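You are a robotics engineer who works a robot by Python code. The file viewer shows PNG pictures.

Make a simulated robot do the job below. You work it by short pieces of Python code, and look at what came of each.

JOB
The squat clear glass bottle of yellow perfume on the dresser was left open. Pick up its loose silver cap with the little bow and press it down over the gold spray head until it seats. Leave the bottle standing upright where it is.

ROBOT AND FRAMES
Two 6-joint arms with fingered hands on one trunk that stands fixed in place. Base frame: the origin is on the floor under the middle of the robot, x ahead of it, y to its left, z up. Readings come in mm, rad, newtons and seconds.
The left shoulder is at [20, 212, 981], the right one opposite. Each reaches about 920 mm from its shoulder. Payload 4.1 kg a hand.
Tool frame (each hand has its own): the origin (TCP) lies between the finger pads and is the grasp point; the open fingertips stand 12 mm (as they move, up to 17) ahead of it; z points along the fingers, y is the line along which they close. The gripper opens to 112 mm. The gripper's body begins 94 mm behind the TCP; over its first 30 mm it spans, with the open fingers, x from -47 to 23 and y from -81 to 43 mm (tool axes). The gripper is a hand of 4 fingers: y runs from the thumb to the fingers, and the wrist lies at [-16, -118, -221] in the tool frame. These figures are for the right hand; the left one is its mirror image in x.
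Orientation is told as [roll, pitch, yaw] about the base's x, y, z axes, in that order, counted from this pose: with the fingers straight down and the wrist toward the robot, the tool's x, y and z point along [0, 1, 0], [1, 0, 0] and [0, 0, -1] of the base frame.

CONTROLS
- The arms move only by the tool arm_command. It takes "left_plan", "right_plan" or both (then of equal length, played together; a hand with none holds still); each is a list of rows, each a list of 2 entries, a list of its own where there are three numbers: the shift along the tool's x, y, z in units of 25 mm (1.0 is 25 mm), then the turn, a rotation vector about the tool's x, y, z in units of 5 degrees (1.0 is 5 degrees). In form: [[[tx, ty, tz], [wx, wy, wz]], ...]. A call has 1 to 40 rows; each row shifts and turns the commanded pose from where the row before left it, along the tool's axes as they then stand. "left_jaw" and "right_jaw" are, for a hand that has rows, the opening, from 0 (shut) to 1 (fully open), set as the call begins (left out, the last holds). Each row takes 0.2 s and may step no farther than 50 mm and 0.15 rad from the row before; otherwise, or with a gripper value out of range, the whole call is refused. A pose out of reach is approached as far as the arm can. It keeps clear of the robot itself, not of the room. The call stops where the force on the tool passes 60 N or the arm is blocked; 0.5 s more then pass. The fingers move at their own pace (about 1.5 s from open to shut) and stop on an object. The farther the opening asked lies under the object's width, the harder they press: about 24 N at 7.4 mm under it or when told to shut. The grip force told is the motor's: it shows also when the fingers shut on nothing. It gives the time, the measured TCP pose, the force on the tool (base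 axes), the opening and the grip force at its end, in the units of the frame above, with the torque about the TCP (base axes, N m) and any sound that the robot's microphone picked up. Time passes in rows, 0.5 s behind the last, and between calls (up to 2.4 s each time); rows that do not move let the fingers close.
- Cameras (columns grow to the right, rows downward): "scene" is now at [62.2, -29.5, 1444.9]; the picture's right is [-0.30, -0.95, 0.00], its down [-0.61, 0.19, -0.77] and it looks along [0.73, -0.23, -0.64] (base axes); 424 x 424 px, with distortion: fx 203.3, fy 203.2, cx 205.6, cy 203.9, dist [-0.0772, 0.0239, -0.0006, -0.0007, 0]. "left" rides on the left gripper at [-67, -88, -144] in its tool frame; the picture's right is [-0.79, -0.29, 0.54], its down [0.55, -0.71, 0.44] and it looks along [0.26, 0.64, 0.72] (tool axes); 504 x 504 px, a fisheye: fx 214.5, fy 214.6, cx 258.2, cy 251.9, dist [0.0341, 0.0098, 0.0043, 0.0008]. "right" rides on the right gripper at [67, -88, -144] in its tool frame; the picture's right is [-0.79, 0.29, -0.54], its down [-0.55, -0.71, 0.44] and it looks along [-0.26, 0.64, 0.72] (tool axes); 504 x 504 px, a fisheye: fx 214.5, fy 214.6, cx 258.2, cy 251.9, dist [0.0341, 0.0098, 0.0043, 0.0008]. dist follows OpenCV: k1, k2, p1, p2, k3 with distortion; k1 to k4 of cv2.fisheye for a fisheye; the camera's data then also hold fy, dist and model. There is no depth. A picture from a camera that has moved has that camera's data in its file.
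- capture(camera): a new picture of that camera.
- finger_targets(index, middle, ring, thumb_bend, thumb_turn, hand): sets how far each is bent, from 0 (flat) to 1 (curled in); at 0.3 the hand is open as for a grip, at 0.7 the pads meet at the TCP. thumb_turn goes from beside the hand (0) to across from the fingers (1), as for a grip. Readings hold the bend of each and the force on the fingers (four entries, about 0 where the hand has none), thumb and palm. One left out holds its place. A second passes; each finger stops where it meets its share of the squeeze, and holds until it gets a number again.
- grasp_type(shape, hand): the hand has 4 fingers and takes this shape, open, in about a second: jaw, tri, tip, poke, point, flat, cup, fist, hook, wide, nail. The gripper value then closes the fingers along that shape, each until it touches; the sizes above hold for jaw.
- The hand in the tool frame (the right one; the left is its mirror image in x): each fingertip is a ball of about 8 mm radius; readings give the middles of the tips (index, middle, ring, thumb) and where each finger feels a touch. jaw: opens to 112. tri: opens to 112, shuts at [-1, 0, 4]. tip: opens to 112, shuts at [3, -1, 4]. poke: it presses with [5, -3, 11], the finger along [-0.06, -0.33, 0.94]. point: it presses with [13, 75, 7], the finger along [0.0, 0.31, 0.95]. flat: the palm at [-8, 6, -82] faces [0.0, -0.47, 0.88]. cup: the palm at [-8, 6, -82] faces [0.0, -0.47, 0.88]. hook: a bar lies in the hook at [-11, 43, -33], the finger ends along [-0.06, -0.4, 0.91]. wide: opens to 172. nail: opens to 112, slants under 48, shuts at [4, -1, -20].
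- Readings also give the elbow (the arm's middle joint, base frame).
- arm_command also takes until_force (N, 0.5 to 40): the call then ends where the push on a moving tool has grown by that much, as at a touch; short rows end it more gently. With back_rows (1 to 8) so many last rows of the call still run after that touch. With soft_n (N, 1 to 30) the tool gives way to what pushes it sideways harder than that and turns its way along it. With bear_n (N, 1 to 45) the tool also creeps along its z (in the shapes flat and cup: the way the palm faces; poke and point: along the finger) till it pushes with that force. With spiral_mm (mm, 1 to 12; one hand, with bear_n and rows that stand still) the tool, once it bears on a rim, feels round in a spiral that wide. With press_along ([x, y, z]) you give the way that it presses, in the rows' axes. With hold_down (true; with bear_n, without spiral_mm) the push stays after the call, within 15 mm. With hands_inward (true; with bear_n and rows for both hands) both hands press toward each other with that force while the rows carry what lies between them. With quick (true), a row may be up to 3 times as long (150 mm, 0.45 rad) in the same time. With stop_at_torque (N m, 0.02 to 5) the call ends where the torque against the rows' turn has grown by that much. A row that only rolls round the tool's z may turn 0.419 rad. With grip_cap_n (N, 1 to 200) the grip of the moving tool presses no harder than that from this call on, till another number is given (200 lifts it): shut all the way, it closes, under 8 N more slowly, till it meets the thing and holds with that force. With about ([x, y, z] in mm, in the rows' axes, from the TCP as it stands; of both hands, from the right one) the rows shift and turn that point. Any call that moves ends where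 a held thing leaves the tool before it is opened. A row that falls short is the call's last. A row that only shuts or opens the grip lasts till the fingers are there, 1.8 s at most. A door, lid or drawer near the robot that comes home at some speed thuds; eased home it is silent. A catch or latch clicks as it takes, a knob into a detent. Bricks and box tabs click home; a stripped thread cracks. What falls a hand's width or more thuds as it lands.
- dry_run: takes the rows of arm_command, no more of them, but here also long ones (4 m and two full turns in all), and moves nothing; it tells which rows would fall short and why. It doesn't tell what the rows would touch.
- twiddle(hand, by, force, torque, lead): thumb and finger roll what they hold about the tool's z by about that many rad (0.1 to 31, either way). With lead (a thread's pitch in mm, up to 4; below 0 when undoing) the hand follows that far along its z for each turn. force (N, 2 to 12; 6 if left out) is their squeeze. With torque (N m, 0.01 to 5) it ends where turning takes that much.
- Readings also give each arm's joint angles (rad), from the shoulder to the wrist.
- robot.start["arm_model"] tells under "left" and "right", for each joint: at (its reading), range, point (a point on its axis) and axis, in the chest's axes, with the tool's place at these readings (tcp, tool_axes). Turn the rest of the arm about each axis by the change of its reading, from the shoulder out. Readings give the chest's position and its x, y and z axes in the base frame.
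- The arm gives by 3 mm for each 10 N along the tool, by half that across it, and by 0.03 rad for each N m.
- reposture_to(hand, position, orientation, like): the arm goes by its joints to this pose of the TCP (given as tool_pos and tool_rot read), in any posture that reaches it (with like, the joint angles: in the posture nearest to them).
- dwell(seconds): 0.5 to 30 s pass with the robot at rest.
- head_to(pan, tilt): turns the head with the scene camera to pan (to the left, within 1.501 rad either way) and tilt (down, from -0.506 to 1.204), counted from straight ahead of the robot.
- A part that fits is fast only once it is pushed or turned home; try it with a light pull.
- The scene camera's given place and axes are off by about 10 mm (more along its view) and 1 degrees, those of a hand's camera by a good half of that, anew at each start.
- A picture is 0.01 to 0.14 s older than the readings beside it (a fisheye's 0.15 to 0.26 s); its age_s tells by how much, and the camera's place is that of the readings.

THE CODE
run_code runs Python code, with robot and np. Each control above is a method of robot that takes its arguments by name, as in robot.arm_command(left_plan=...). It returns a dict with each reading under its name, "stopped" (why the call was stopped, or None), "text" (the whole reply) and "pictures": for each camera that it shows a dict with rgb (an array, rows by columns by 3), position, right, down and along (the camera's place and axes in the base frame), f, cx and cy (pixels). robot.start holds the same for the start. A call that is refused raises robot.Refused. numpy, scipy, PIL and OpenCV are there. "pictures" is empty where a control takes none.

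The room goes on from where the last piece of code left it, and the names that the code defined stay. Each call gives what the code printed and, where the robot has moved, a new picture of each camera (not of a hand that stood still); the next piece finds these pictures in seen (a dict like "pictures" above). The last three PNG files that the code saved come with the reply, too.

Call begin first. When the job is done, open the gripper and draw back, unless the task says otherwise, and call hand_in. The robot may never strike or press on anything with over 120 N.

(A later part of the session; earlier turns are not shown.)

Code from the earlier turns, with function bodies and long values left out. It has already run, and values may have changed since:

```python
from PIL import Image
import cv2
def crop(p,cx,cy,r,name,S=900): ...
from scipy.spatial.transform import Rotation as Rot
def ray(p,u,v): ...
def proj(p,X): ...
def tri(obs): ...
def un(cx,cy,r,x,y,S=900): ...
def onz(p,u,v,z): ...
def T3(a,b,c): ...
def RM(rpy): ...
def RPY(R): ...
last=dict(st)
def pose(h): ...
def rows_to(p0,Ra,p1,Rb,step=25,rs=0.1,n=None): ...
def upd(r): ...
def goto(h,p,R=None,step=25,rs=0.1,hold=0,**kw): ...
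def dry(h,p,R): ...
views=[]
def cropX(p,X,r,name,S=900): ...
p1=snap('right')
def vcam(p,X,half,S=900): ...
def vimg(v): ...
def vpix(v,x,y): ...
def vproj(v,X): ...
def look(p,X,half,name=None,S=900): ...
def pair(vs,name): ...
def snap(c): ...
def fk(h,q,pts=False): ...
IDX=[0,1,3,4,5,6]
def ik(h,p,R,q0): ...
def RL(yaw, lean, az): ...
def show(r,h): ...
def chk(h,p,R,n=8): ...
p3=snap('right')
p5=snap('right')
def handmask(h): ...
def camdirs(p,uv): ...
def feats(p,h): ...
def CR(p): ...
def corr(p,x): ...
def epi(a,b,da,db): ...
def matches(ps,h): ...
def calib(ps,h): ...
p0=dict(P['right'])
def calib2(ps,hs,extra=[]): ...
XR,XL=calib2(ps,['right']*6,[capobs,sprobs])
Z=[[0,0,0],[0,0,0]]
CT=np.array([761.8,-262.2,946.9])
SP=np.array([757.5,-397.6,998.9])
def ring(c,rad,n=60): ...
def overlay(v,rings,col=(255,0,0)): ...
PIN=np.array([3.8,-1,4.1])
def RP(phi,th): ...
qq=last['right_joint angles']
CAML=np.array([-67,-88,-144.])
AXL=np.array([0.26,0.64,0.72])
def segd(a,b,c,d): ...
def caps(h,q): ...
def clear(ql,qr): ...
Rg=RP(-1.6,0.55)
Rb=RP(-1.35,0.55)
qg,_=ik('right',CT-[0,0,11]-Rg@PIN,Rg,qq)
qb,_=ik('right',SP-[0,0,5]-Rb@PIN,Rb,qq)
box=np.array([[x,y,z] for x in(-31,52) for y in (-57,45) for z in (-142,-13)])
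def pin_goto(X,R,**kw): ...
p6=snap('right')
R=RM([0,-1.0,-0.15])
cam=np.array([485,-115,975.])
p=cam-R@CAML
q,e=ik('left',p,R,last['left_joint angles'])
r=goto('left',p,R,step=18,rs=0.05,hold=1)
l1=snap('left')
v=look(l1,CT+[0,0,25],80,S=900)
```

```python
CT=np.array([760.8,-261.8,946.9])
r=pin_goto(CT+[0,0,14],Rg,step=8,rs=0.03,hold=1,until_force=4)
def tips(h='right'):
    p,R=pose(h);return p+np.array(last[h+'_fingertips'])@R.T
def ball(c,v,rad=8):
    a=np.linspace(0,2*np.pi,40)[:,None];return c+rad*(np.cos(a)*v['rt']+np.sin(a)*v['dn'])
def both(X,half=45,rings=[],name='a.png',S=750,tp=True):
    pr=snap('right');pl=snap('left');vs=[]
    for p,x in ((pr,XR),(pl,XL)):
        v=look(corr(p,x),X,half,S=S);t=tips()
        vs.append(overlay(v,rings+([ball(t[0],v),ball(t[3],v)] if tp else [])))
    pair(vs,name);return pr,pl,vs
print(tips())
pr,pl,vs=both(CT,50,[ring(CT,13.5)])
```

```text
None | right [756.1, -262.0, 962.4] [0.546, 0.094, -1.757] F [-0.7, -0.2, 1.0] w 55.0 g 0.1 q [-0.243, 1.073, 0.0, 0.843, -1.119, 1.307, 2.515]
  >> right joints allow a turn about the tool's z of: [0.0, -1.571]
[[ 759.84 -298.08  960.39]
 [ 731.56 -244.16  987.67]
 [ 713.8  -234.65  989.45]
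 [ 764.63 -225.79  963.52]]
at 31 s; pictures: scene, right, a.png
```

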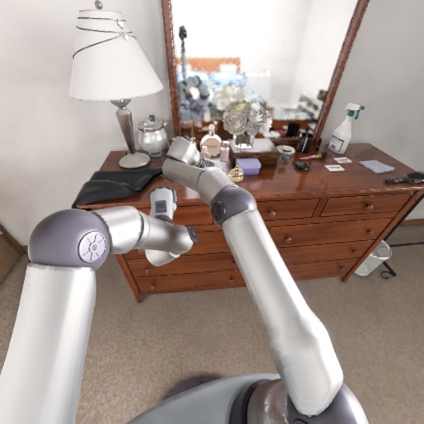

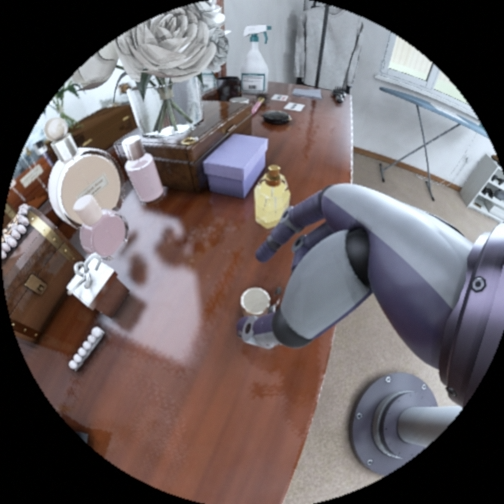

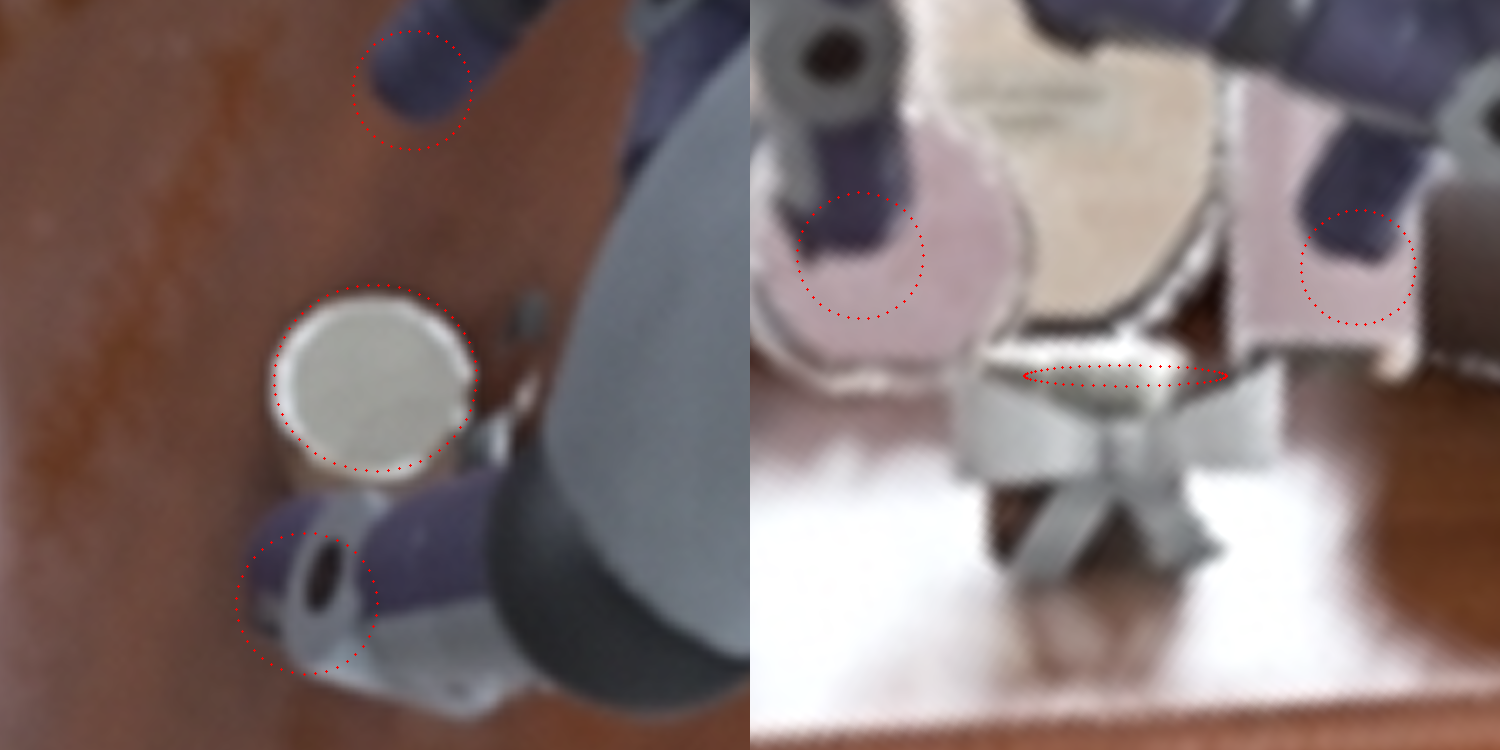

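```python
r=pin_goto([760.8,-259.8,934.5],Rg,step=5,rs=0.03,hold=1,until_force=3)
print(tips(),r['right_finger forces'])
pr,pl,vs=both(CT,50,[ring(CT,13.5)])
```

```text
None | right [755.3, -259.5, 936.5] [0.541, 0.095, -1.759] F [-0.2, -0.5, -0.5] w 55.0 g 0.0 q [-0.23, 1.075, 0.0, 0.923, -1.138, 1.267, 2.583]
  >> right joints allow a turn about the tool's z of: [0.175, -1.571]
[[ 758.97 -295.58  934.4 ]
 [ 730.9  -241.67  961.92]
 [ 713.17 -232.14  963.8 ]
 [ 763.89 -223.31  937.65]] [0.0, 0.0, 0.1, 0.1, 0.1, 0.0]
at 33 s; pictures: scene, right, a.png
```

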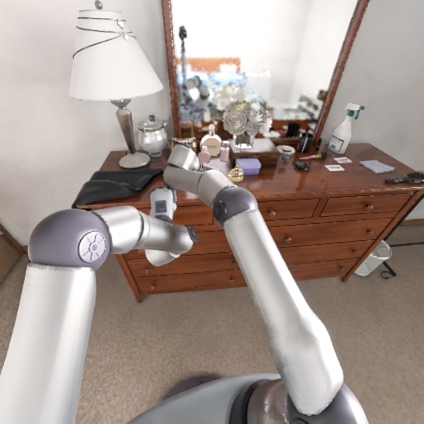

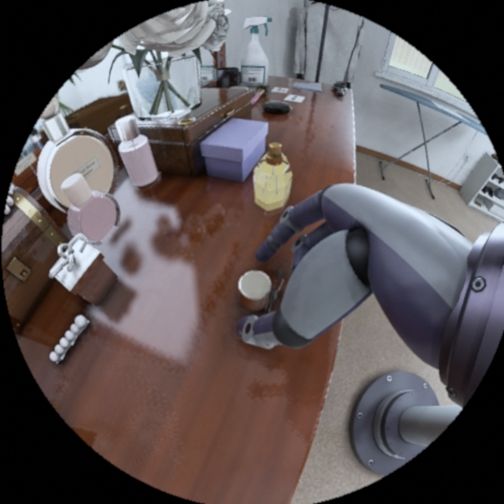

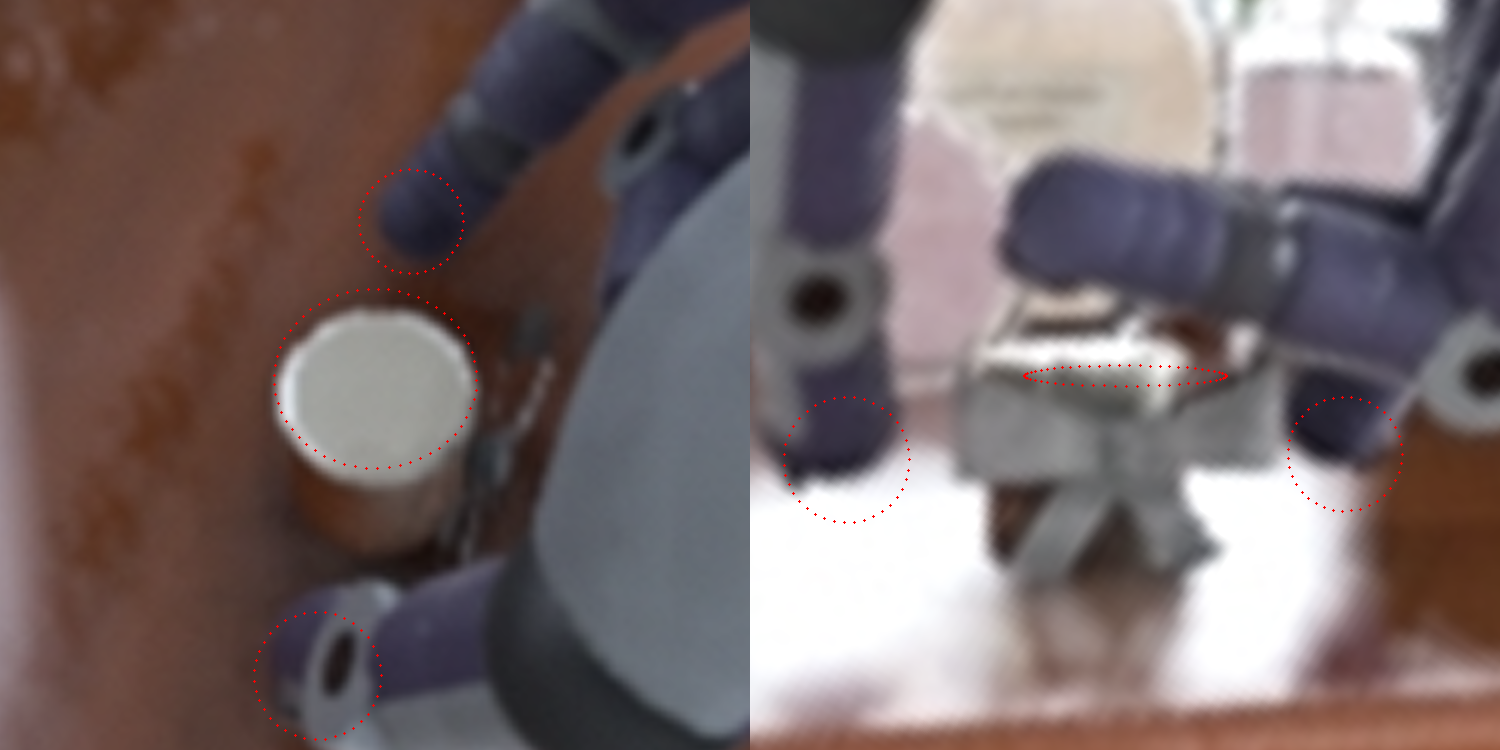

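```python
def rel(h,d,n=None,step=5,hold=1,rv=None,**kw):
    p,R=pose(h);d=np.array(d,float)
    Rb_=R if rv is None else Rot.from_rotvec(rv).as_matrix()@R
    rows=rows_to(p,R,p+d,Rb_,step,0.04,n)+[Z]*hold
    r=upd(robot.arm_command(**{h+'_plan':rows},**kw));show(r,h);return r
r=rel('right',[0,1,-3],n=2,until_force=3)
r=upd(robot.arm_command(right_plan=[Z]*3,right_jaw=0.31));show(r,'right')
print(tips(),r['right_finger forces'])
pr,pl,vs=both(CT,50,[ring(CT,13.5)])
```

```text
None | right [753.7, -260.0, 934.1] [0.539, 0.095, -1.759] F [-0.2, 0.5, -1.0] w 55.0 g 0.1 q [-0.23, 1.077, 0.0, 0.929, -1.14, 1.264, 2.588]
  >> right joints allow a turn about the tool's z of: [0.175, 0.0]
None | right [753.7, -260.0, 934.2] [0.539, 0.095, -1.759] F [0.5, 0.5, -0.9] w 33.5 g 0.0 q [-0.23, 1.077, 0.0, 0.929, -1.14, 1.264, 2.588]
   right_mean force: [0.14, 0.02, 0.01]
  >> right joints allow a turn about the tool's z of: [0.175, 0.0]
[[ 759.12 -285.54  931.77]
 [ 729.35 -242.19  959.68]
 [ 711.21 -233.12  960.88]
 [ 759.86 -235.27  933.85]] [0.1, 0.0, 0.1, 0.0, 0.1, 0.1]
at 35 s; pictures: scene, right, a.png
```

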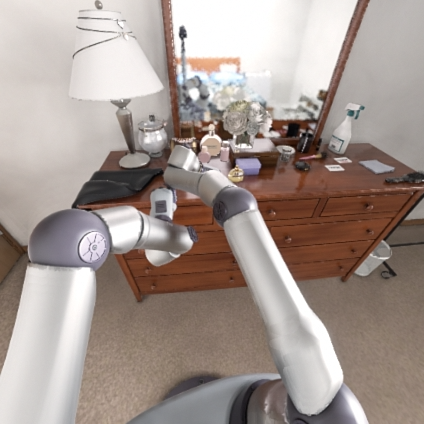

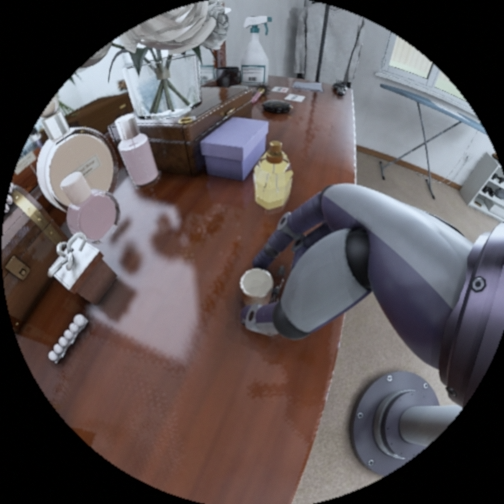

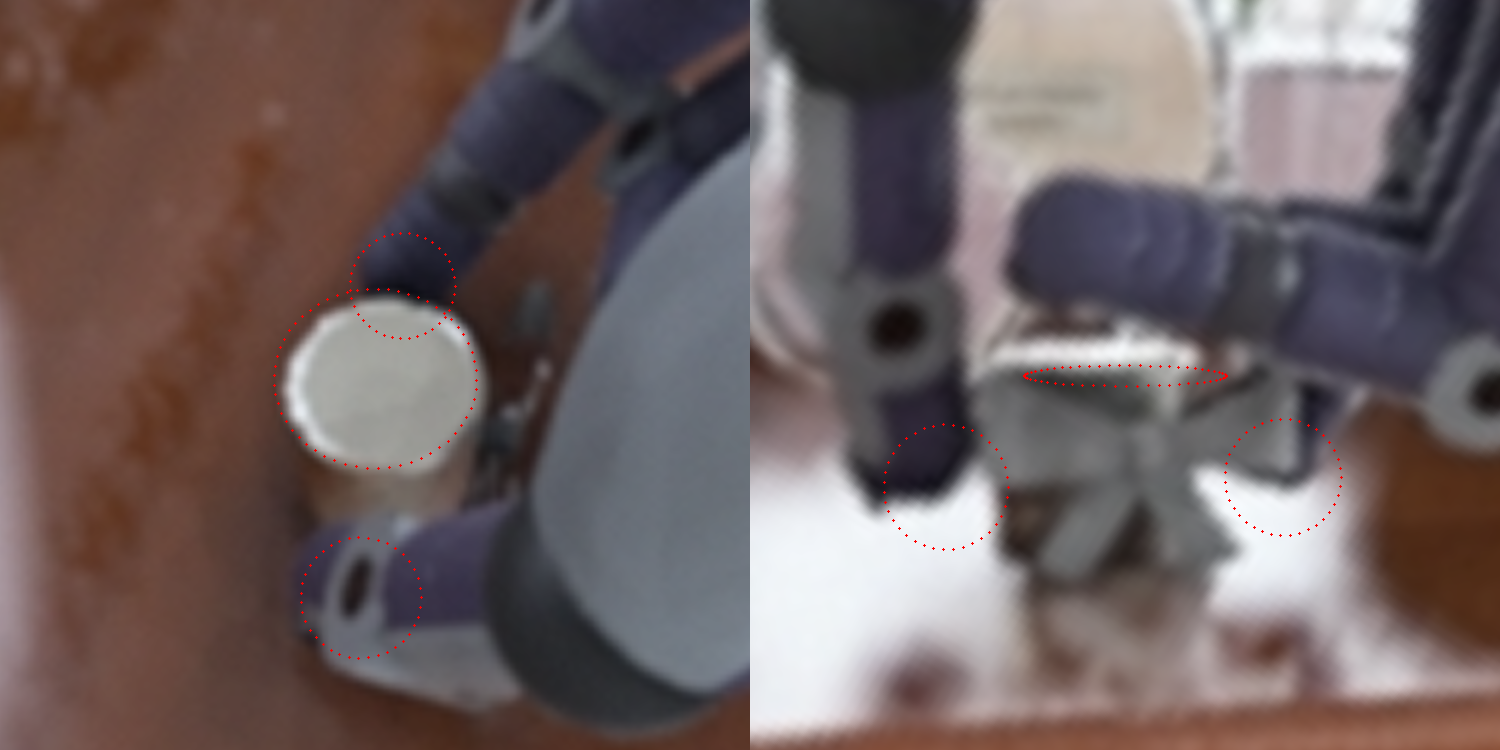

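```python
r=upd(robot.arm_command(right_plan=[Z]*5,right_jaw=0.0,grip_cap_n=14));show(r,'right')
print(tips(),r['right_finger forces'],r['right_fingertips'])
pr,pl,vs=both(CT,50,[ring(CT,13.5)])
```

```text
None | right [753.7, -260.0, 934.3] [0.539, 0.095, -1.759] F [0.2, 0.2, -0.9] w 22.8 g 6.7 q [-0.23, 1.077, 0.0, 0.929, -1.14, 1.264, 2.588]
   right_mean force: [0.13, -0.02, 0.23]
  >> right joints allow a turn about the tool's z of: [0.175, 0.0]
[[ 758.83 -278.53  932.85]
 [ 720.56 -235.88  976.32]
 [ 702.83 -229.29  975.83]
 [ 758.11 -241.4   933.12]] [5.6, 0.0, 0.0, 0.0, 5.9, 0.0] [[7.4, 17.3, 4.2], [-11.2, -21.4, -53.5], [-27.6, -24.5, -62.4], [-0.8, -18.9, 3.0]]
at 37 s; pictures: scene, right, a.png
```

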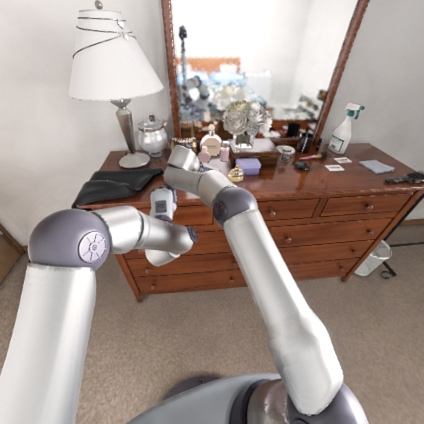

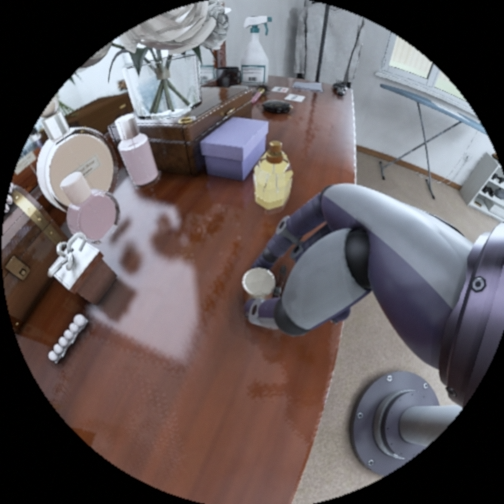

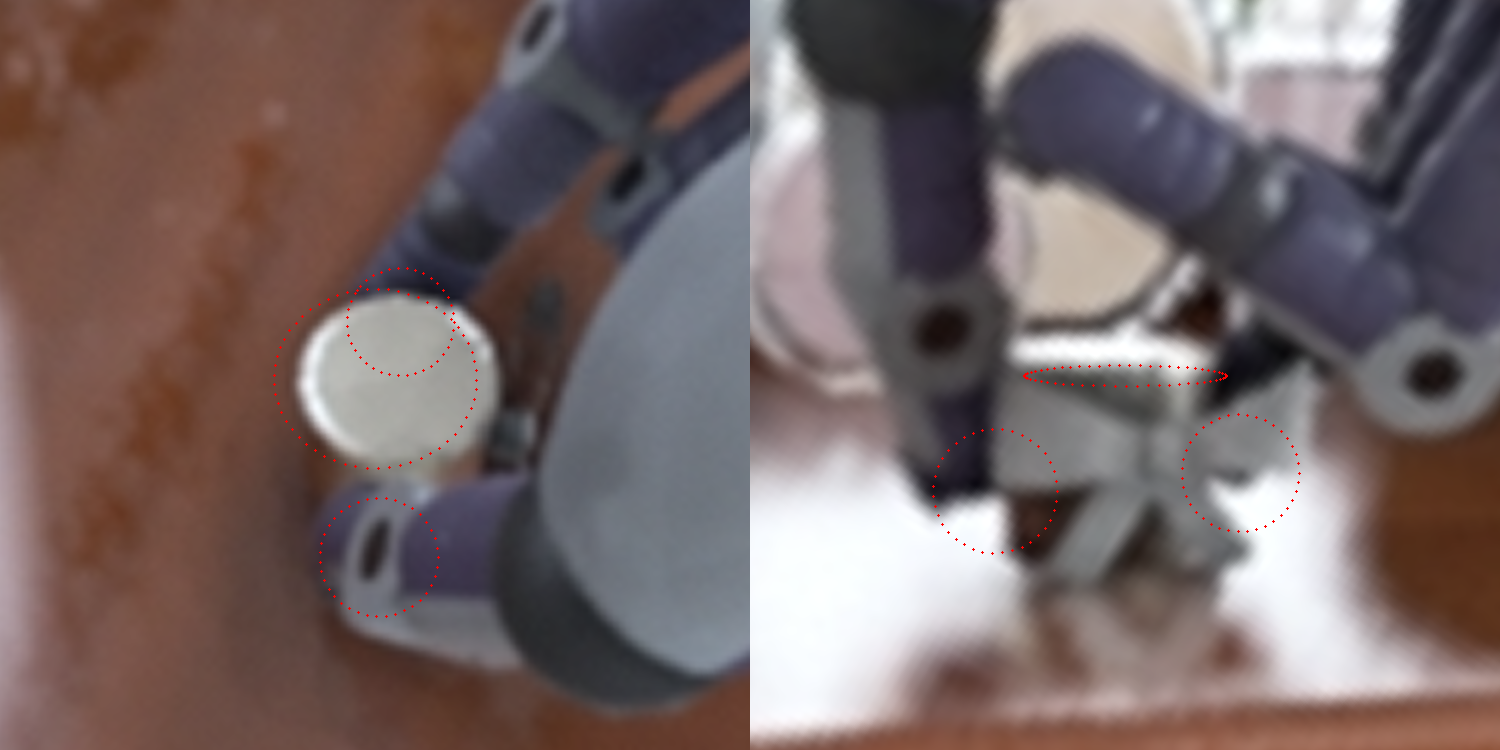

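```python
g_pr,g_pl=pr,pl;g_pose=pose('right')
r=rel('right',[0,0,20],n=6,hold=2)
print(tips(),r['right_finger forces'],r['right_fingertips'])
pr,pl,vs=both(CT+[0,0,20],50,[ring(CT+[-3,0,20],13.5)],tp=False)
```

```text
None | right [755.4, -258.1, 954.4] [0.539, 0.095, -1.759] F [-0.3, -0.2, -0.1] w 22.8 g 6.3 q [-0.243, 1.079, 0.0, 0.86, -1.119, 1.302, 2.531]
   right_mean force: [-0.63, 0.36, -0.12]
  >> right joints allow a turn about the tool's z of: [0.0, -1.571]
[[ 760.53 -276.63  952.95]
 [ 720.81 -235.71  997.09]
 [ 704.91 -228.23  996.53]
 [ 759.81 -239.5   953.22]] [5.5, 0.0, 0.0, 0.0, 6.0, 0.0] [[7.4, 17.3, 4.2], [-11.7, -19.5, -54.8], [-26.8, -23.8, -62.7], [-0.8, -18.9, 3.0]]
at 39 s; pictures: scene, right, a.png
```

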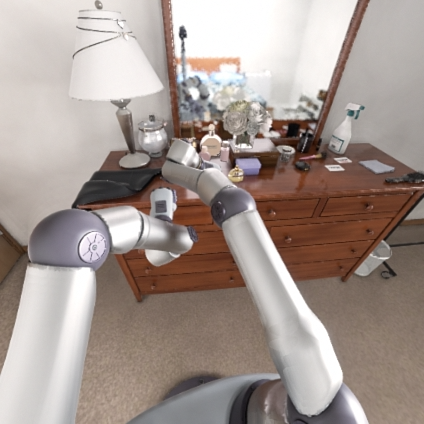

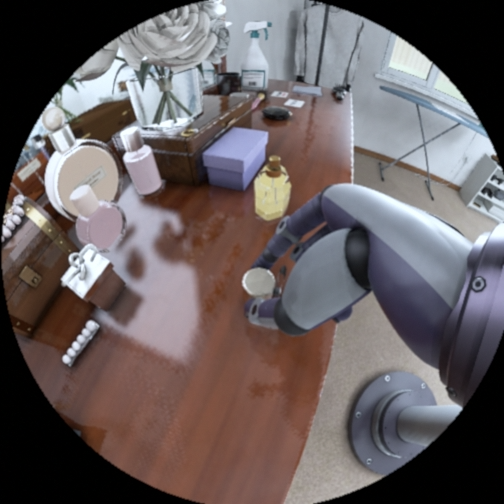

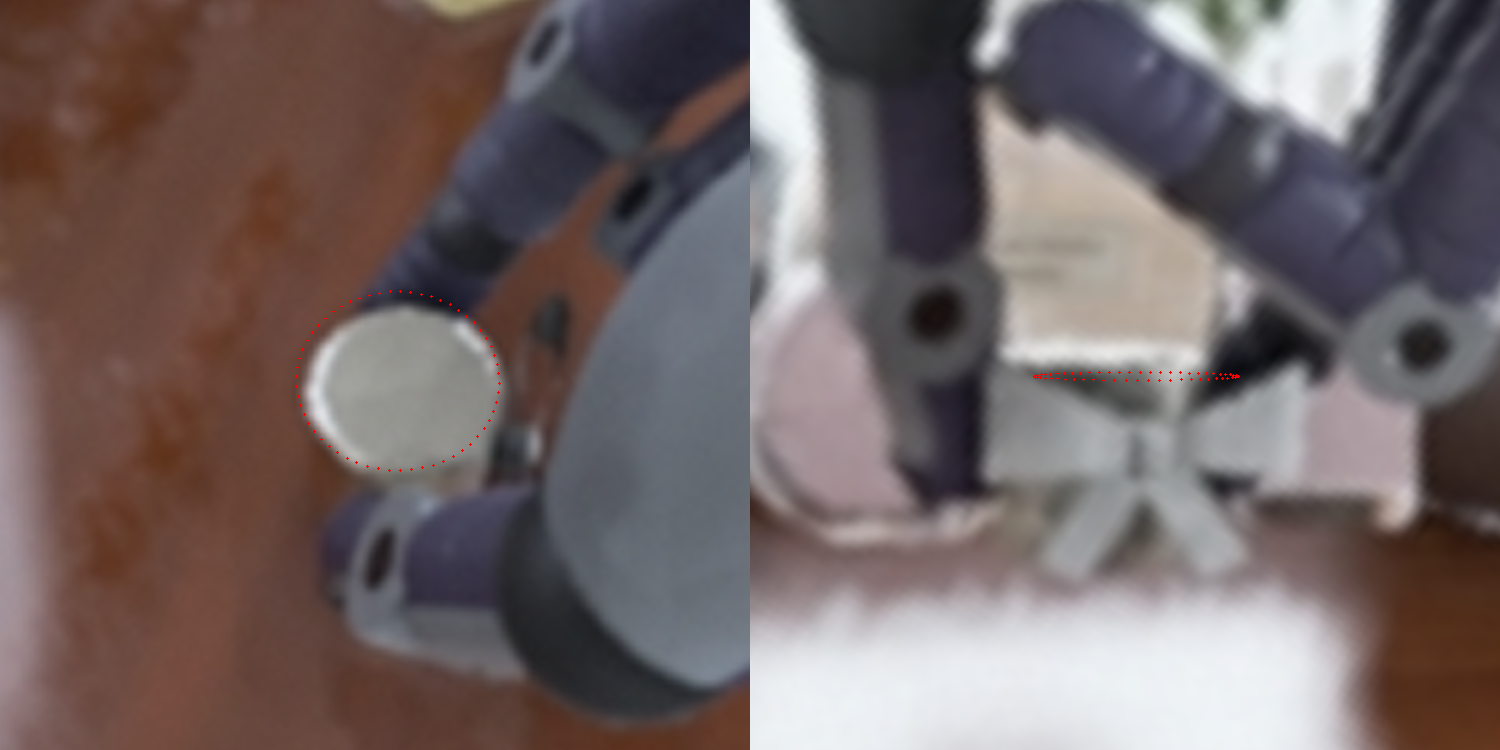

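```python
gp,gR=g_pose
o,d=ray(corr(g_pr,XR),*vpix(vcam(corr(g_pr,XR),CT,50,750),399,381));ct=o+d*(946.9-o[2])/d[2];print(ct)
CAPT=gR.T@(ct-gp);UPT=gR.T@np.array([0,0,1.]);CAPB=CAPT-28*UPT;print(CAPT,UPT,CAPB)
Rpl=Rot.from_rotvec([0,0,0.25]).as_matrix()@gR
def cap_goto(Xb,R,**kw): return goto('right',np.array(Xb)-R@CAPB,R,**kw)
chk('right',np.array([750,-290,1020])-Rpl@CAPB,Rpl,4)
r=cap_goto([750,-290,1020],Rpl,step=8,rs=0.03)
r=cap_goto([SP[0],SP[1],1020],Rpl,step=10,rs=0.03,hold=1)
print(r['right_finger forces'],r['right_fingertips'])
pr,pl,vs=both(SP+[0,0,15],50,[ring(SP,6.3)],tp=False)
```

```text
[ 757.52 -261.23  946.9 ]
[ 9.88 -0.71 -8.76] [ 0.51 -0.09 -0.85] [-4.43  1.95 15.16]
1 [-0.24  1.01  0.92 -1.12  1.26  2.48] 0.0
2 [-0.23  0.95  0.97 -1.12  1.21  2.42] 0.0
3 [-0.22  0.9   1.   -1.11  1.18  2.34] 0.0
4 [-0.21  0.85  1.   -1.09  1.14  2.25] 0.0
None | right [746.8, -290.8, 1033.4] [0.539, 0.098, -1.513] F [-0.2, -0.4, -0.7] w 23.1 g 6.7 q [-0.209, 0.852, 0.0, 1.002, -1.087, 1.143, 2.251]
  >> right joints allow a turn about the tool's z of: [0.175, -1.222]
None | right [752.1, -396.7, 1036.7] [0.541, 0.099, -1.511] F [-0.5, 0.0, -0.3] w 23.8 g 6.0 q [-0.051, 0.869, 0.0, 0.833, -1.016, 1.082, 2.018]
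  >> right joints allow a turn about the tool's z of: [0.0, -1.047]
[6.2, 0.2, 0.1, 0.0, 6.5, 0.0] [[7.4, 17.3, 4.2], [-11.7, -19.5, -54.8], [-26.8, -23.8, -62.7], [0.1, -20.4, 2.8]]
at 44 s; pictures: scene, right, a.png
```

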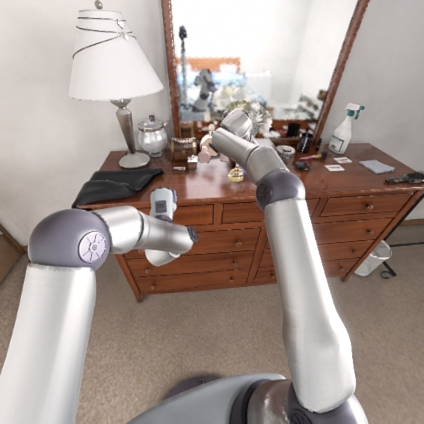

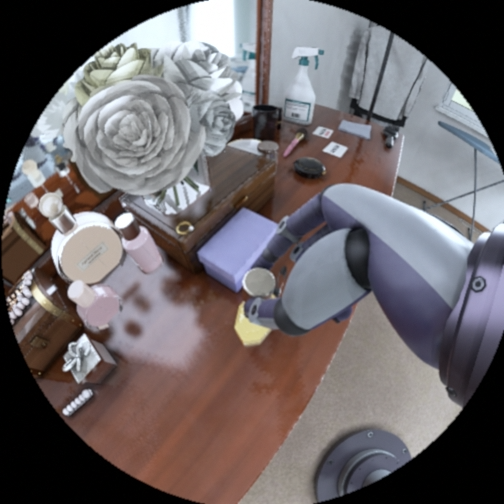

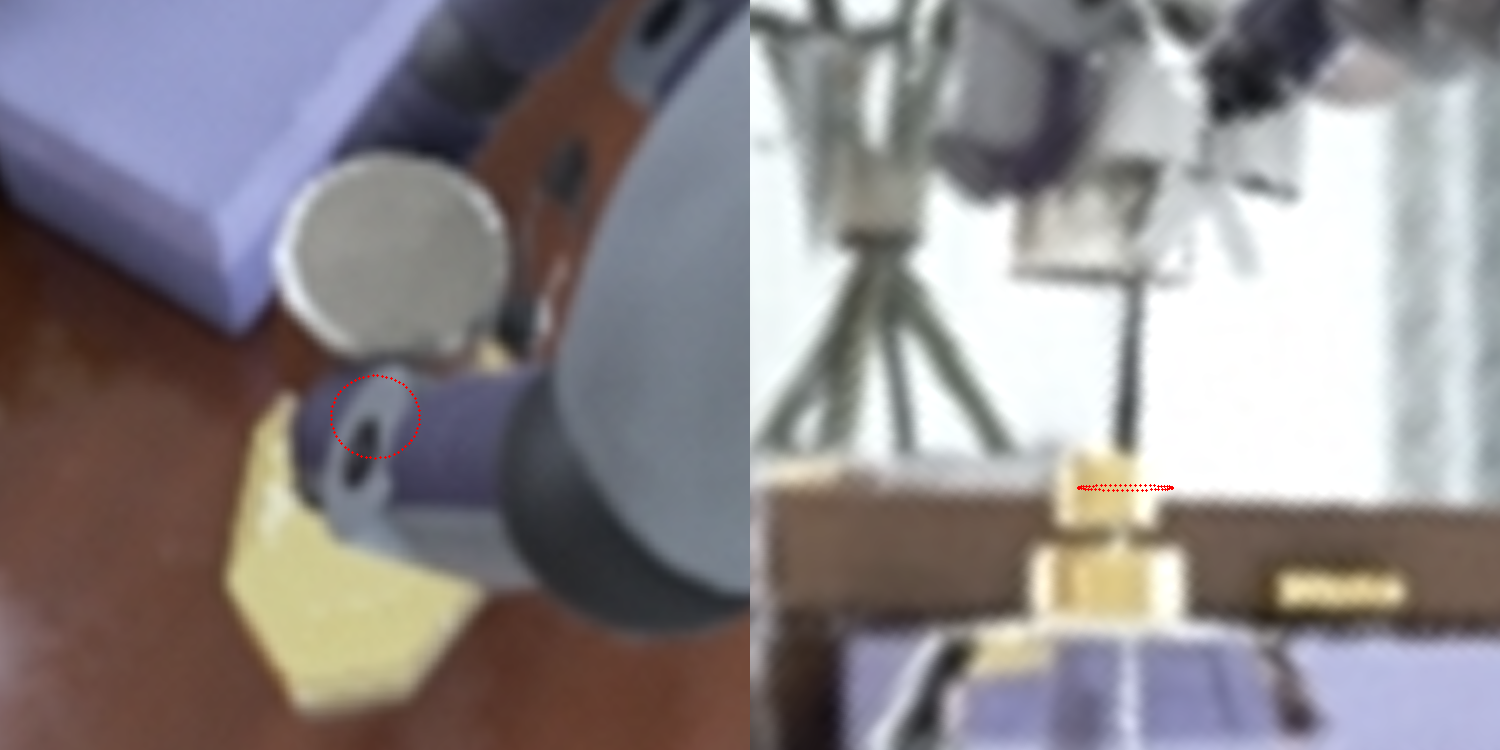

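```python
lA=pl
qr=np.array(last['right_joint angles']);qlow,_=ik('right',np.array([SP[0],SP[1],977])-Rpl@CAPB,Rpl,qr)
for cam,rp in [([545,-320,1000],[0,-1.0,0]),([530,-350,1000],[0,-1.0,0.1]),([560,-340,1000],[0,-1.0,0.15]),([500,-380,1000],[0,-1.0,0.0]),([640,-170,1000],[0,-1.0,-0.45]),([660,-150,1000],[0,-1.0,-0.5]),([600,-250,1000],[0,-1.0,-0.1])]:
    R=RM(rp);p=np.array(cam)-R@CAML;q,e=ik('left',p,R,last['left_joint angles']);d=SP-cam;B=p+box@R.T
    print(cam,p,q[IDX],round(e,1),'clr',round(clear(q,qr)),round(clear(q,qlow)),'az',np.degrees(np.arctan2(d[1],d[0])).round(),'D',np.linalg.norm(d).round(),'off',np.degrees(np.arccos(d@R@AXL/np.linalg.norm(d))).round(),B.min(0),B.max(0))
```

```text
[545, -320, 1000] [ 713.72 -253.    996.25] [-0.82  1.43  0.58  1.1  -0.92 -1.29] 0.0 clr 54 34 az -20.0 D 226.0 off 36.0 [ 563.43 -284.    955.31] [ 727.09 -201.   1110.84]
[530, -350, 1000] [ 691.19 -266.49  996.25] [-0.87  1.52  0.4   1.22 -1.03 -1.44] 0.0 clr 46 25 az -12.0 D 232.0 off 34.0 [ 536.46 -312.34  955.31] [ 707.59 -213.42 1110.84]
[560, -340, 1000] [ 716.81 -248.54  996.25] [-0.83  1.66  0.03  1.33 -0.97 -1.68] 1.5 clr 54 27 az -16.0 D 206.0 off 41.0 [ 560.44 -301.65  955.31] [ 734.67 -195.12 1110.84]
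[500, -380, 1000] [ 668.72 -313.    996.25] [-0.92  1.55  0.35  1.24 -0.97 -1.46] 0.0 clr 22 5 az -4.0 D 258.0 off 21.0 [ 518.43 -344.    955.31] [ 682.09 -261.   1110.84]
[640, -170, 1000] [ 821.06 -183.06  996.25] [-0.52  1.38  0.6   0.22 -0.35 -0.52] 0.0 clr 142 138 az -63.0 D 256.0 off 53.0 [ 672.26 -216.79  955.31] [ 855.73  -70.86 1110.84]
[660, -150, 1000] [ 840.19 -172.09  996.25] [-0.48  1.49  0.4  -0.08 -0.22 -0.23] 0.0 clr 160 153 az -69.0 D 266.0 off 56.0 [ 693.44 -205.71  955.31] [ 876.85  -54.4  1110.84]
[600, -250, 1000] [ 774.56 -200.18  996.25] [-0.68  1.38  0.63  0.94 -0.72 -1.17] 0.0 clr 104 82 az -43.0 D 216.0 off 53.0 [ 621.93 -232.36  955.31] [ 793.06 -133.43 1110.84]
at 44 s; pictures: none, as the robot has not moved
```

```python
def lcam(cam,rp,**kw):
    R=RM(rp);return goto('left',np.array(cam,float)-R@CAML,R,**kw)
r=lcam([495,-150,1005],[0,-1.0,-0.1],step=15,rs=0.05)
r=lcam([545,-315,1000],[0,-1.0,0],step=12,rs=0.05,hold=1)
lB=snap('left');vB=look(lB,SP+[0,0,15],45,S=1000);pair([vB],'a.png')
```

```text
None | left [669.9, -101.8, 1001.0] [-0.003, -0.999, -0.096] F [1.2, -0.7, -0.3] w 0.0 g 0.1 q [-0.696, 0.974, 0.0, 1.583, 0.653, -1.124, -0.689]
  >> left joints allow a turn about the tool's z of: [1.571, -2.094]
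None | left [714.8, -247.3, 993.5] [0.0, -0.997, 0.0] F [-0.3, 0.9, 0.8] w 0.0 g 0.1 q [-0.815, 1.414, 0.0, 0.618, 1.089, -0.93, -1.271]
  >> left joints allow a turn about the tool's z of: [0.873, -0.175]
at 48 s; pictures: scene, left, a.png
```

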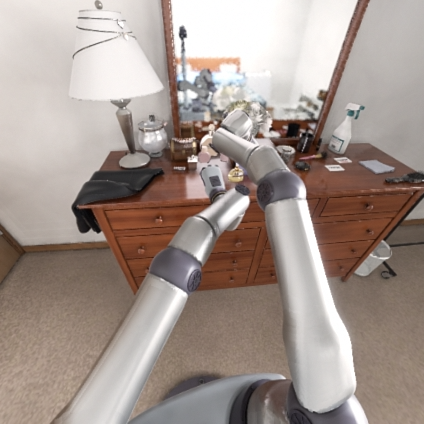

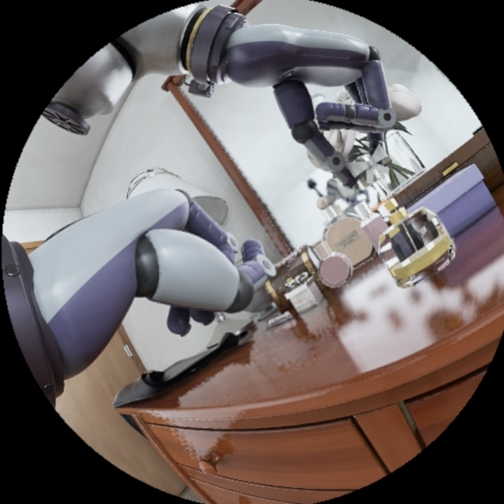

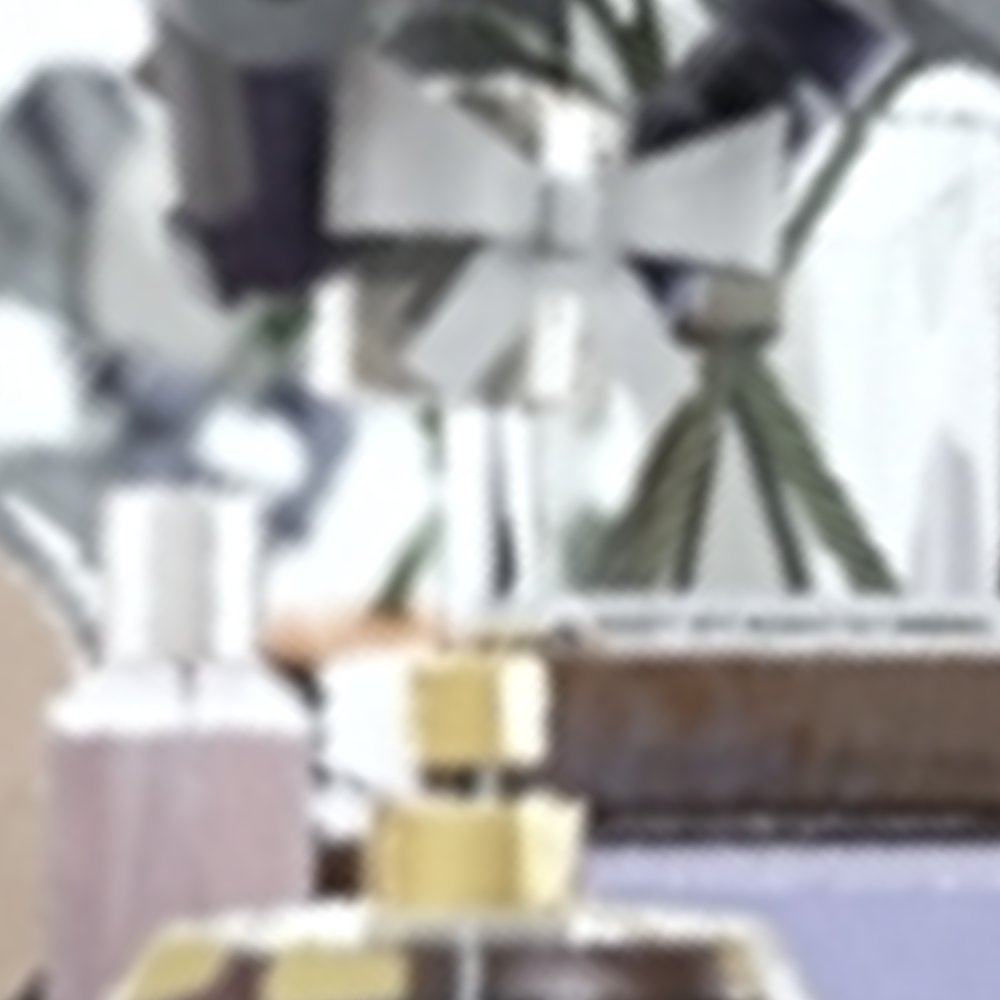

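```python
rv_=[p for c,p in views if c=='right']
ims=[]
for p in rv_[-5:]:
    a=p['rgb'][255:335,225:305].astype('uint8');ims.append(cv2.resize(a,None,fx=4.5,fy=4.5,interpolation=cv2.INTER_CUBIC))
Image.fromarray(np.hstack(ims)).save('a.png')
def cyl(v,cb,rad,h,up=np.array([0,0,1.])):
    s=np.cross(up,cb-v['o']);s/=np.linalg.norm(s);t=np.linspace(0,h,15)[:,None];w=np.cross(up,s);a=np.linspace(0,2*np.pi,40)[:,None]
    rg=rad*(np.cos(a)*s+np.sin(a)*w)
    return [cb+rg,cb+h*up+rg,cb+s*rad+t*up,cb-s*rad+t*up]
vs=[look(p,SP+[0,0,12],45,S=800) for p in (lA,lB)];pair(vs,'b.png');VAB=vs
```

```text
at 48 s; pictures: a.png, b.png
```

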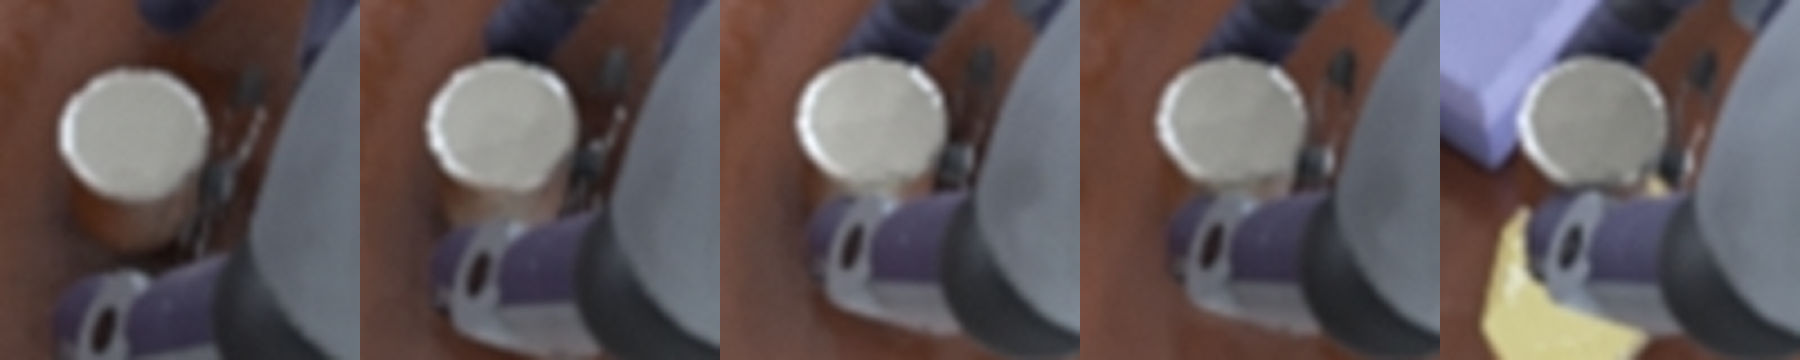

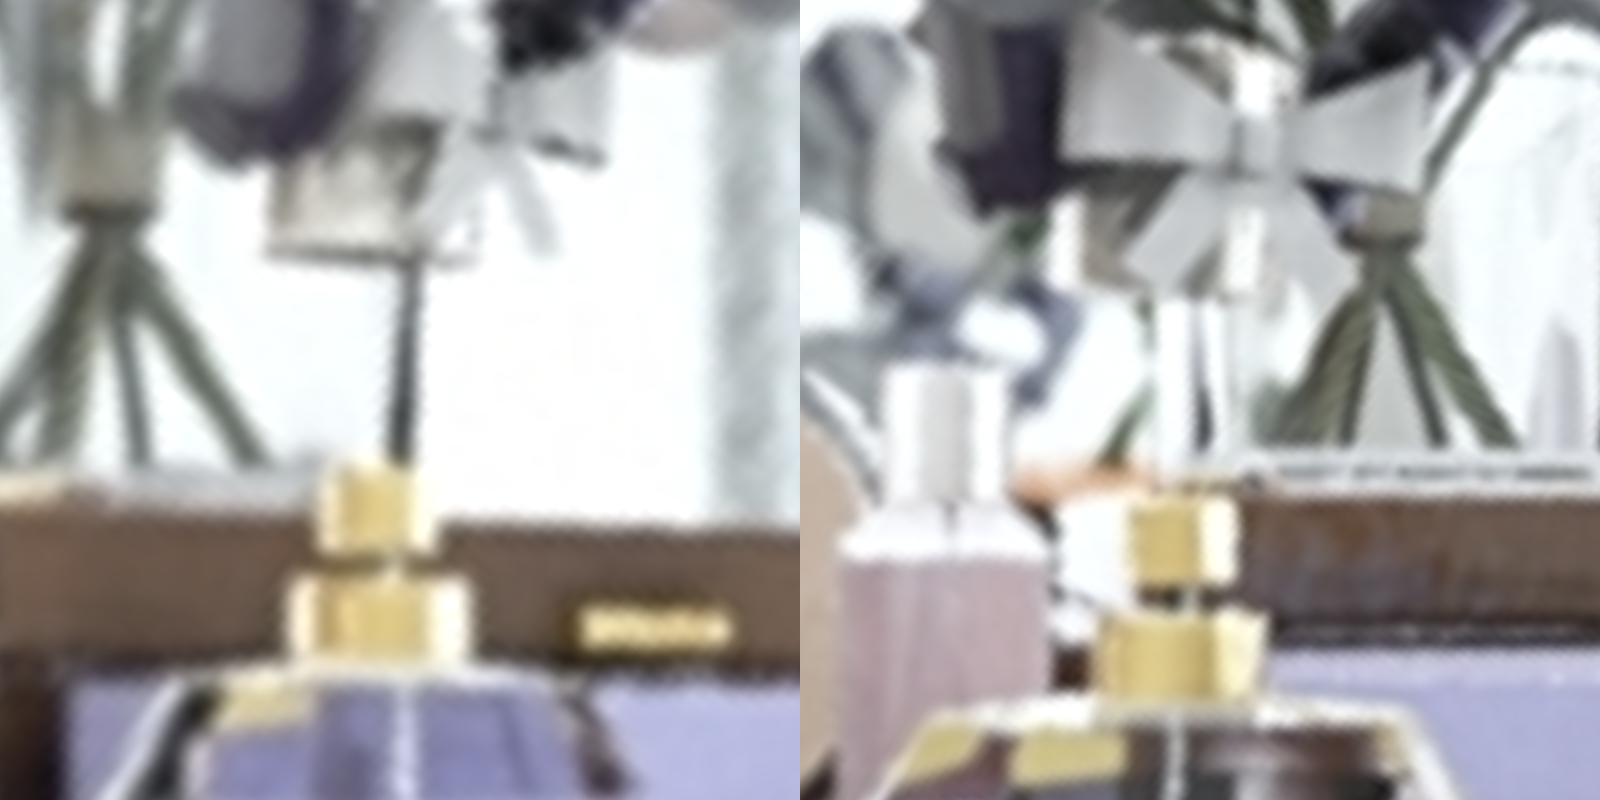

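```python
def caprel(d,rv=[0,0,0],**kw):
    p,R=pose('right');Q=Rot.from_rotvec(rv).as_matrix()
    return rel('right',np.array(d,float)+R@CAPB-Q@R@CAPB,rv=rv,**kw)
def capb(): p,R=pose('right');return p+R@CAPB
print(capb())
r=caprel([0.8,-2.5,-16],[-0.03,0.018,0],n=6,until_force=2)
print(capb())
lB2=snap('left');vB=look(lB2,SP+[0,0,5],40,S=1000);pair([vB],'a.png')
```

```text
[ 756.13 -396.69 1021.41]
None | right [753.5, -399.2, 1020.4] [0.521, 0.069, -1.504] F [0.2, -0.1, 0.1] w 20.9 g 6.1 q [-0.042, 0.873, 0.0, 0.887, -1.065, 1.059, 2.049]
  >> right joints allow a turn about the tool's z of: [0.0, -1.047]
[ 757.26 -399.83 1004.95]
at 50 s; pictures: scene, right, a.png
```

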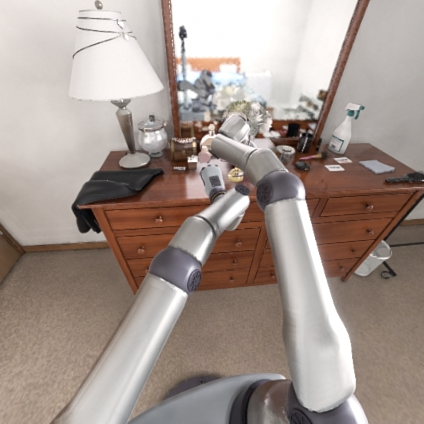

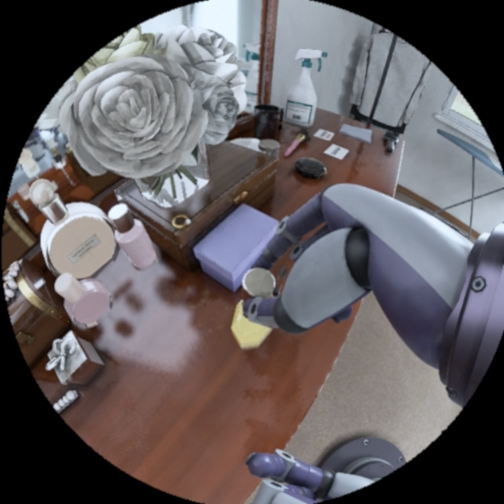

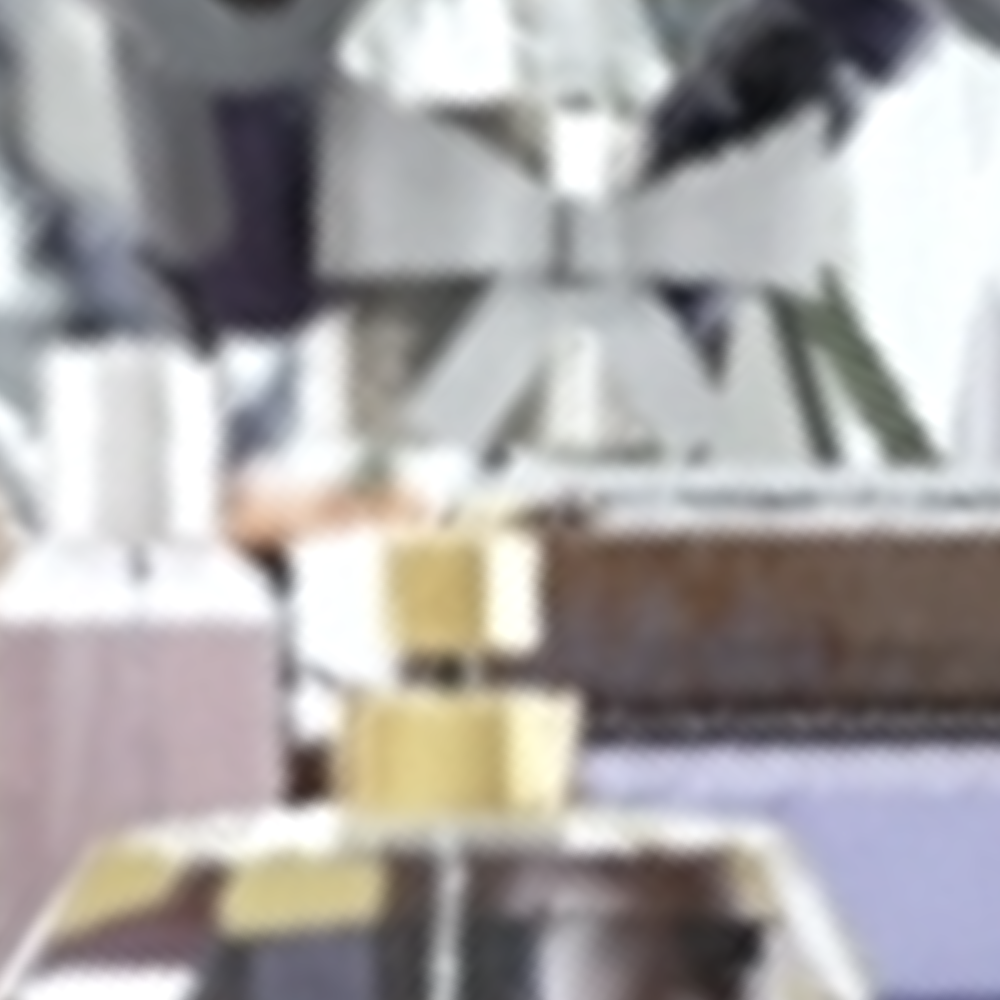

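```python
print('pearls',tri([(p5['c'],115,296),(p1['c'],175,181)]))
print('cloth tip',tri([(p5['c'],78,350),(p1['c'],146,157)]))
print('cloth top',tri([(p0['c'],70,95),(p1['c'],68,100)]))
print('silver box',tri([(p5['c'],152,252),(p1['c'],211,184),(p3['c'],41,208)]))
R=RM([0,-1.0,-0.42]);chk('left',np.array([630,-175,1010])-R@CAML,R,5)
```

```text
pearls (array([ 939.82, -181.6 ,  925.27]), [2.1, 2.1])
cloth tip (array([ 895.2 , -109.72,  956.94]), [10.6, 10.6])
cloth top (array([1000.45,  187.35,  934.96]), [3.1, 3.1])
silver box (array([ 932.4 , -249.  ,  966.66]), [3.3, 2.3, 1.1])
1 [-0.76  1.36  0.7   0.98 -0.83 -1.17] 0.0
2 [-0.71  1.33  0.75  0.86 -0.72 -1.07] 0.0
3 [-0.65  1.31  0.76  0.72 -0.61 -0.96] 0.0
4 [-0.6   1.31  0.74  0.56 -0.5  -0.82] 0.0
5 [-0.55  1.33  0.69  0.33 -0.39 -0.61] 0.0
at 50 s; pictures: none, as the robot has not moved
```

```python
r=lcam([630,-175,1012],[0,-1.0,-0.42],step=12,rs=0.05,hold=1,until_force=6)
lC=snap('left');vC=look(lC,SP+[0,0,5],40,S=1000);pair([vC],'a.png')
```

```text
None | left [809.1, -181.6, 1010.4] [0.007, -0.997, -0.425] F [-0.3, -0.1, -0.6] w 0.0 g 0.1 q [-0.548, 1.316, 0.0, 0.696, 0.346, -0.389, -0.635]
  >> left joints allow a turn about the tool's z of: [0.524, -0.698]
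at 55 s; pictures: scene, left, a.png
```

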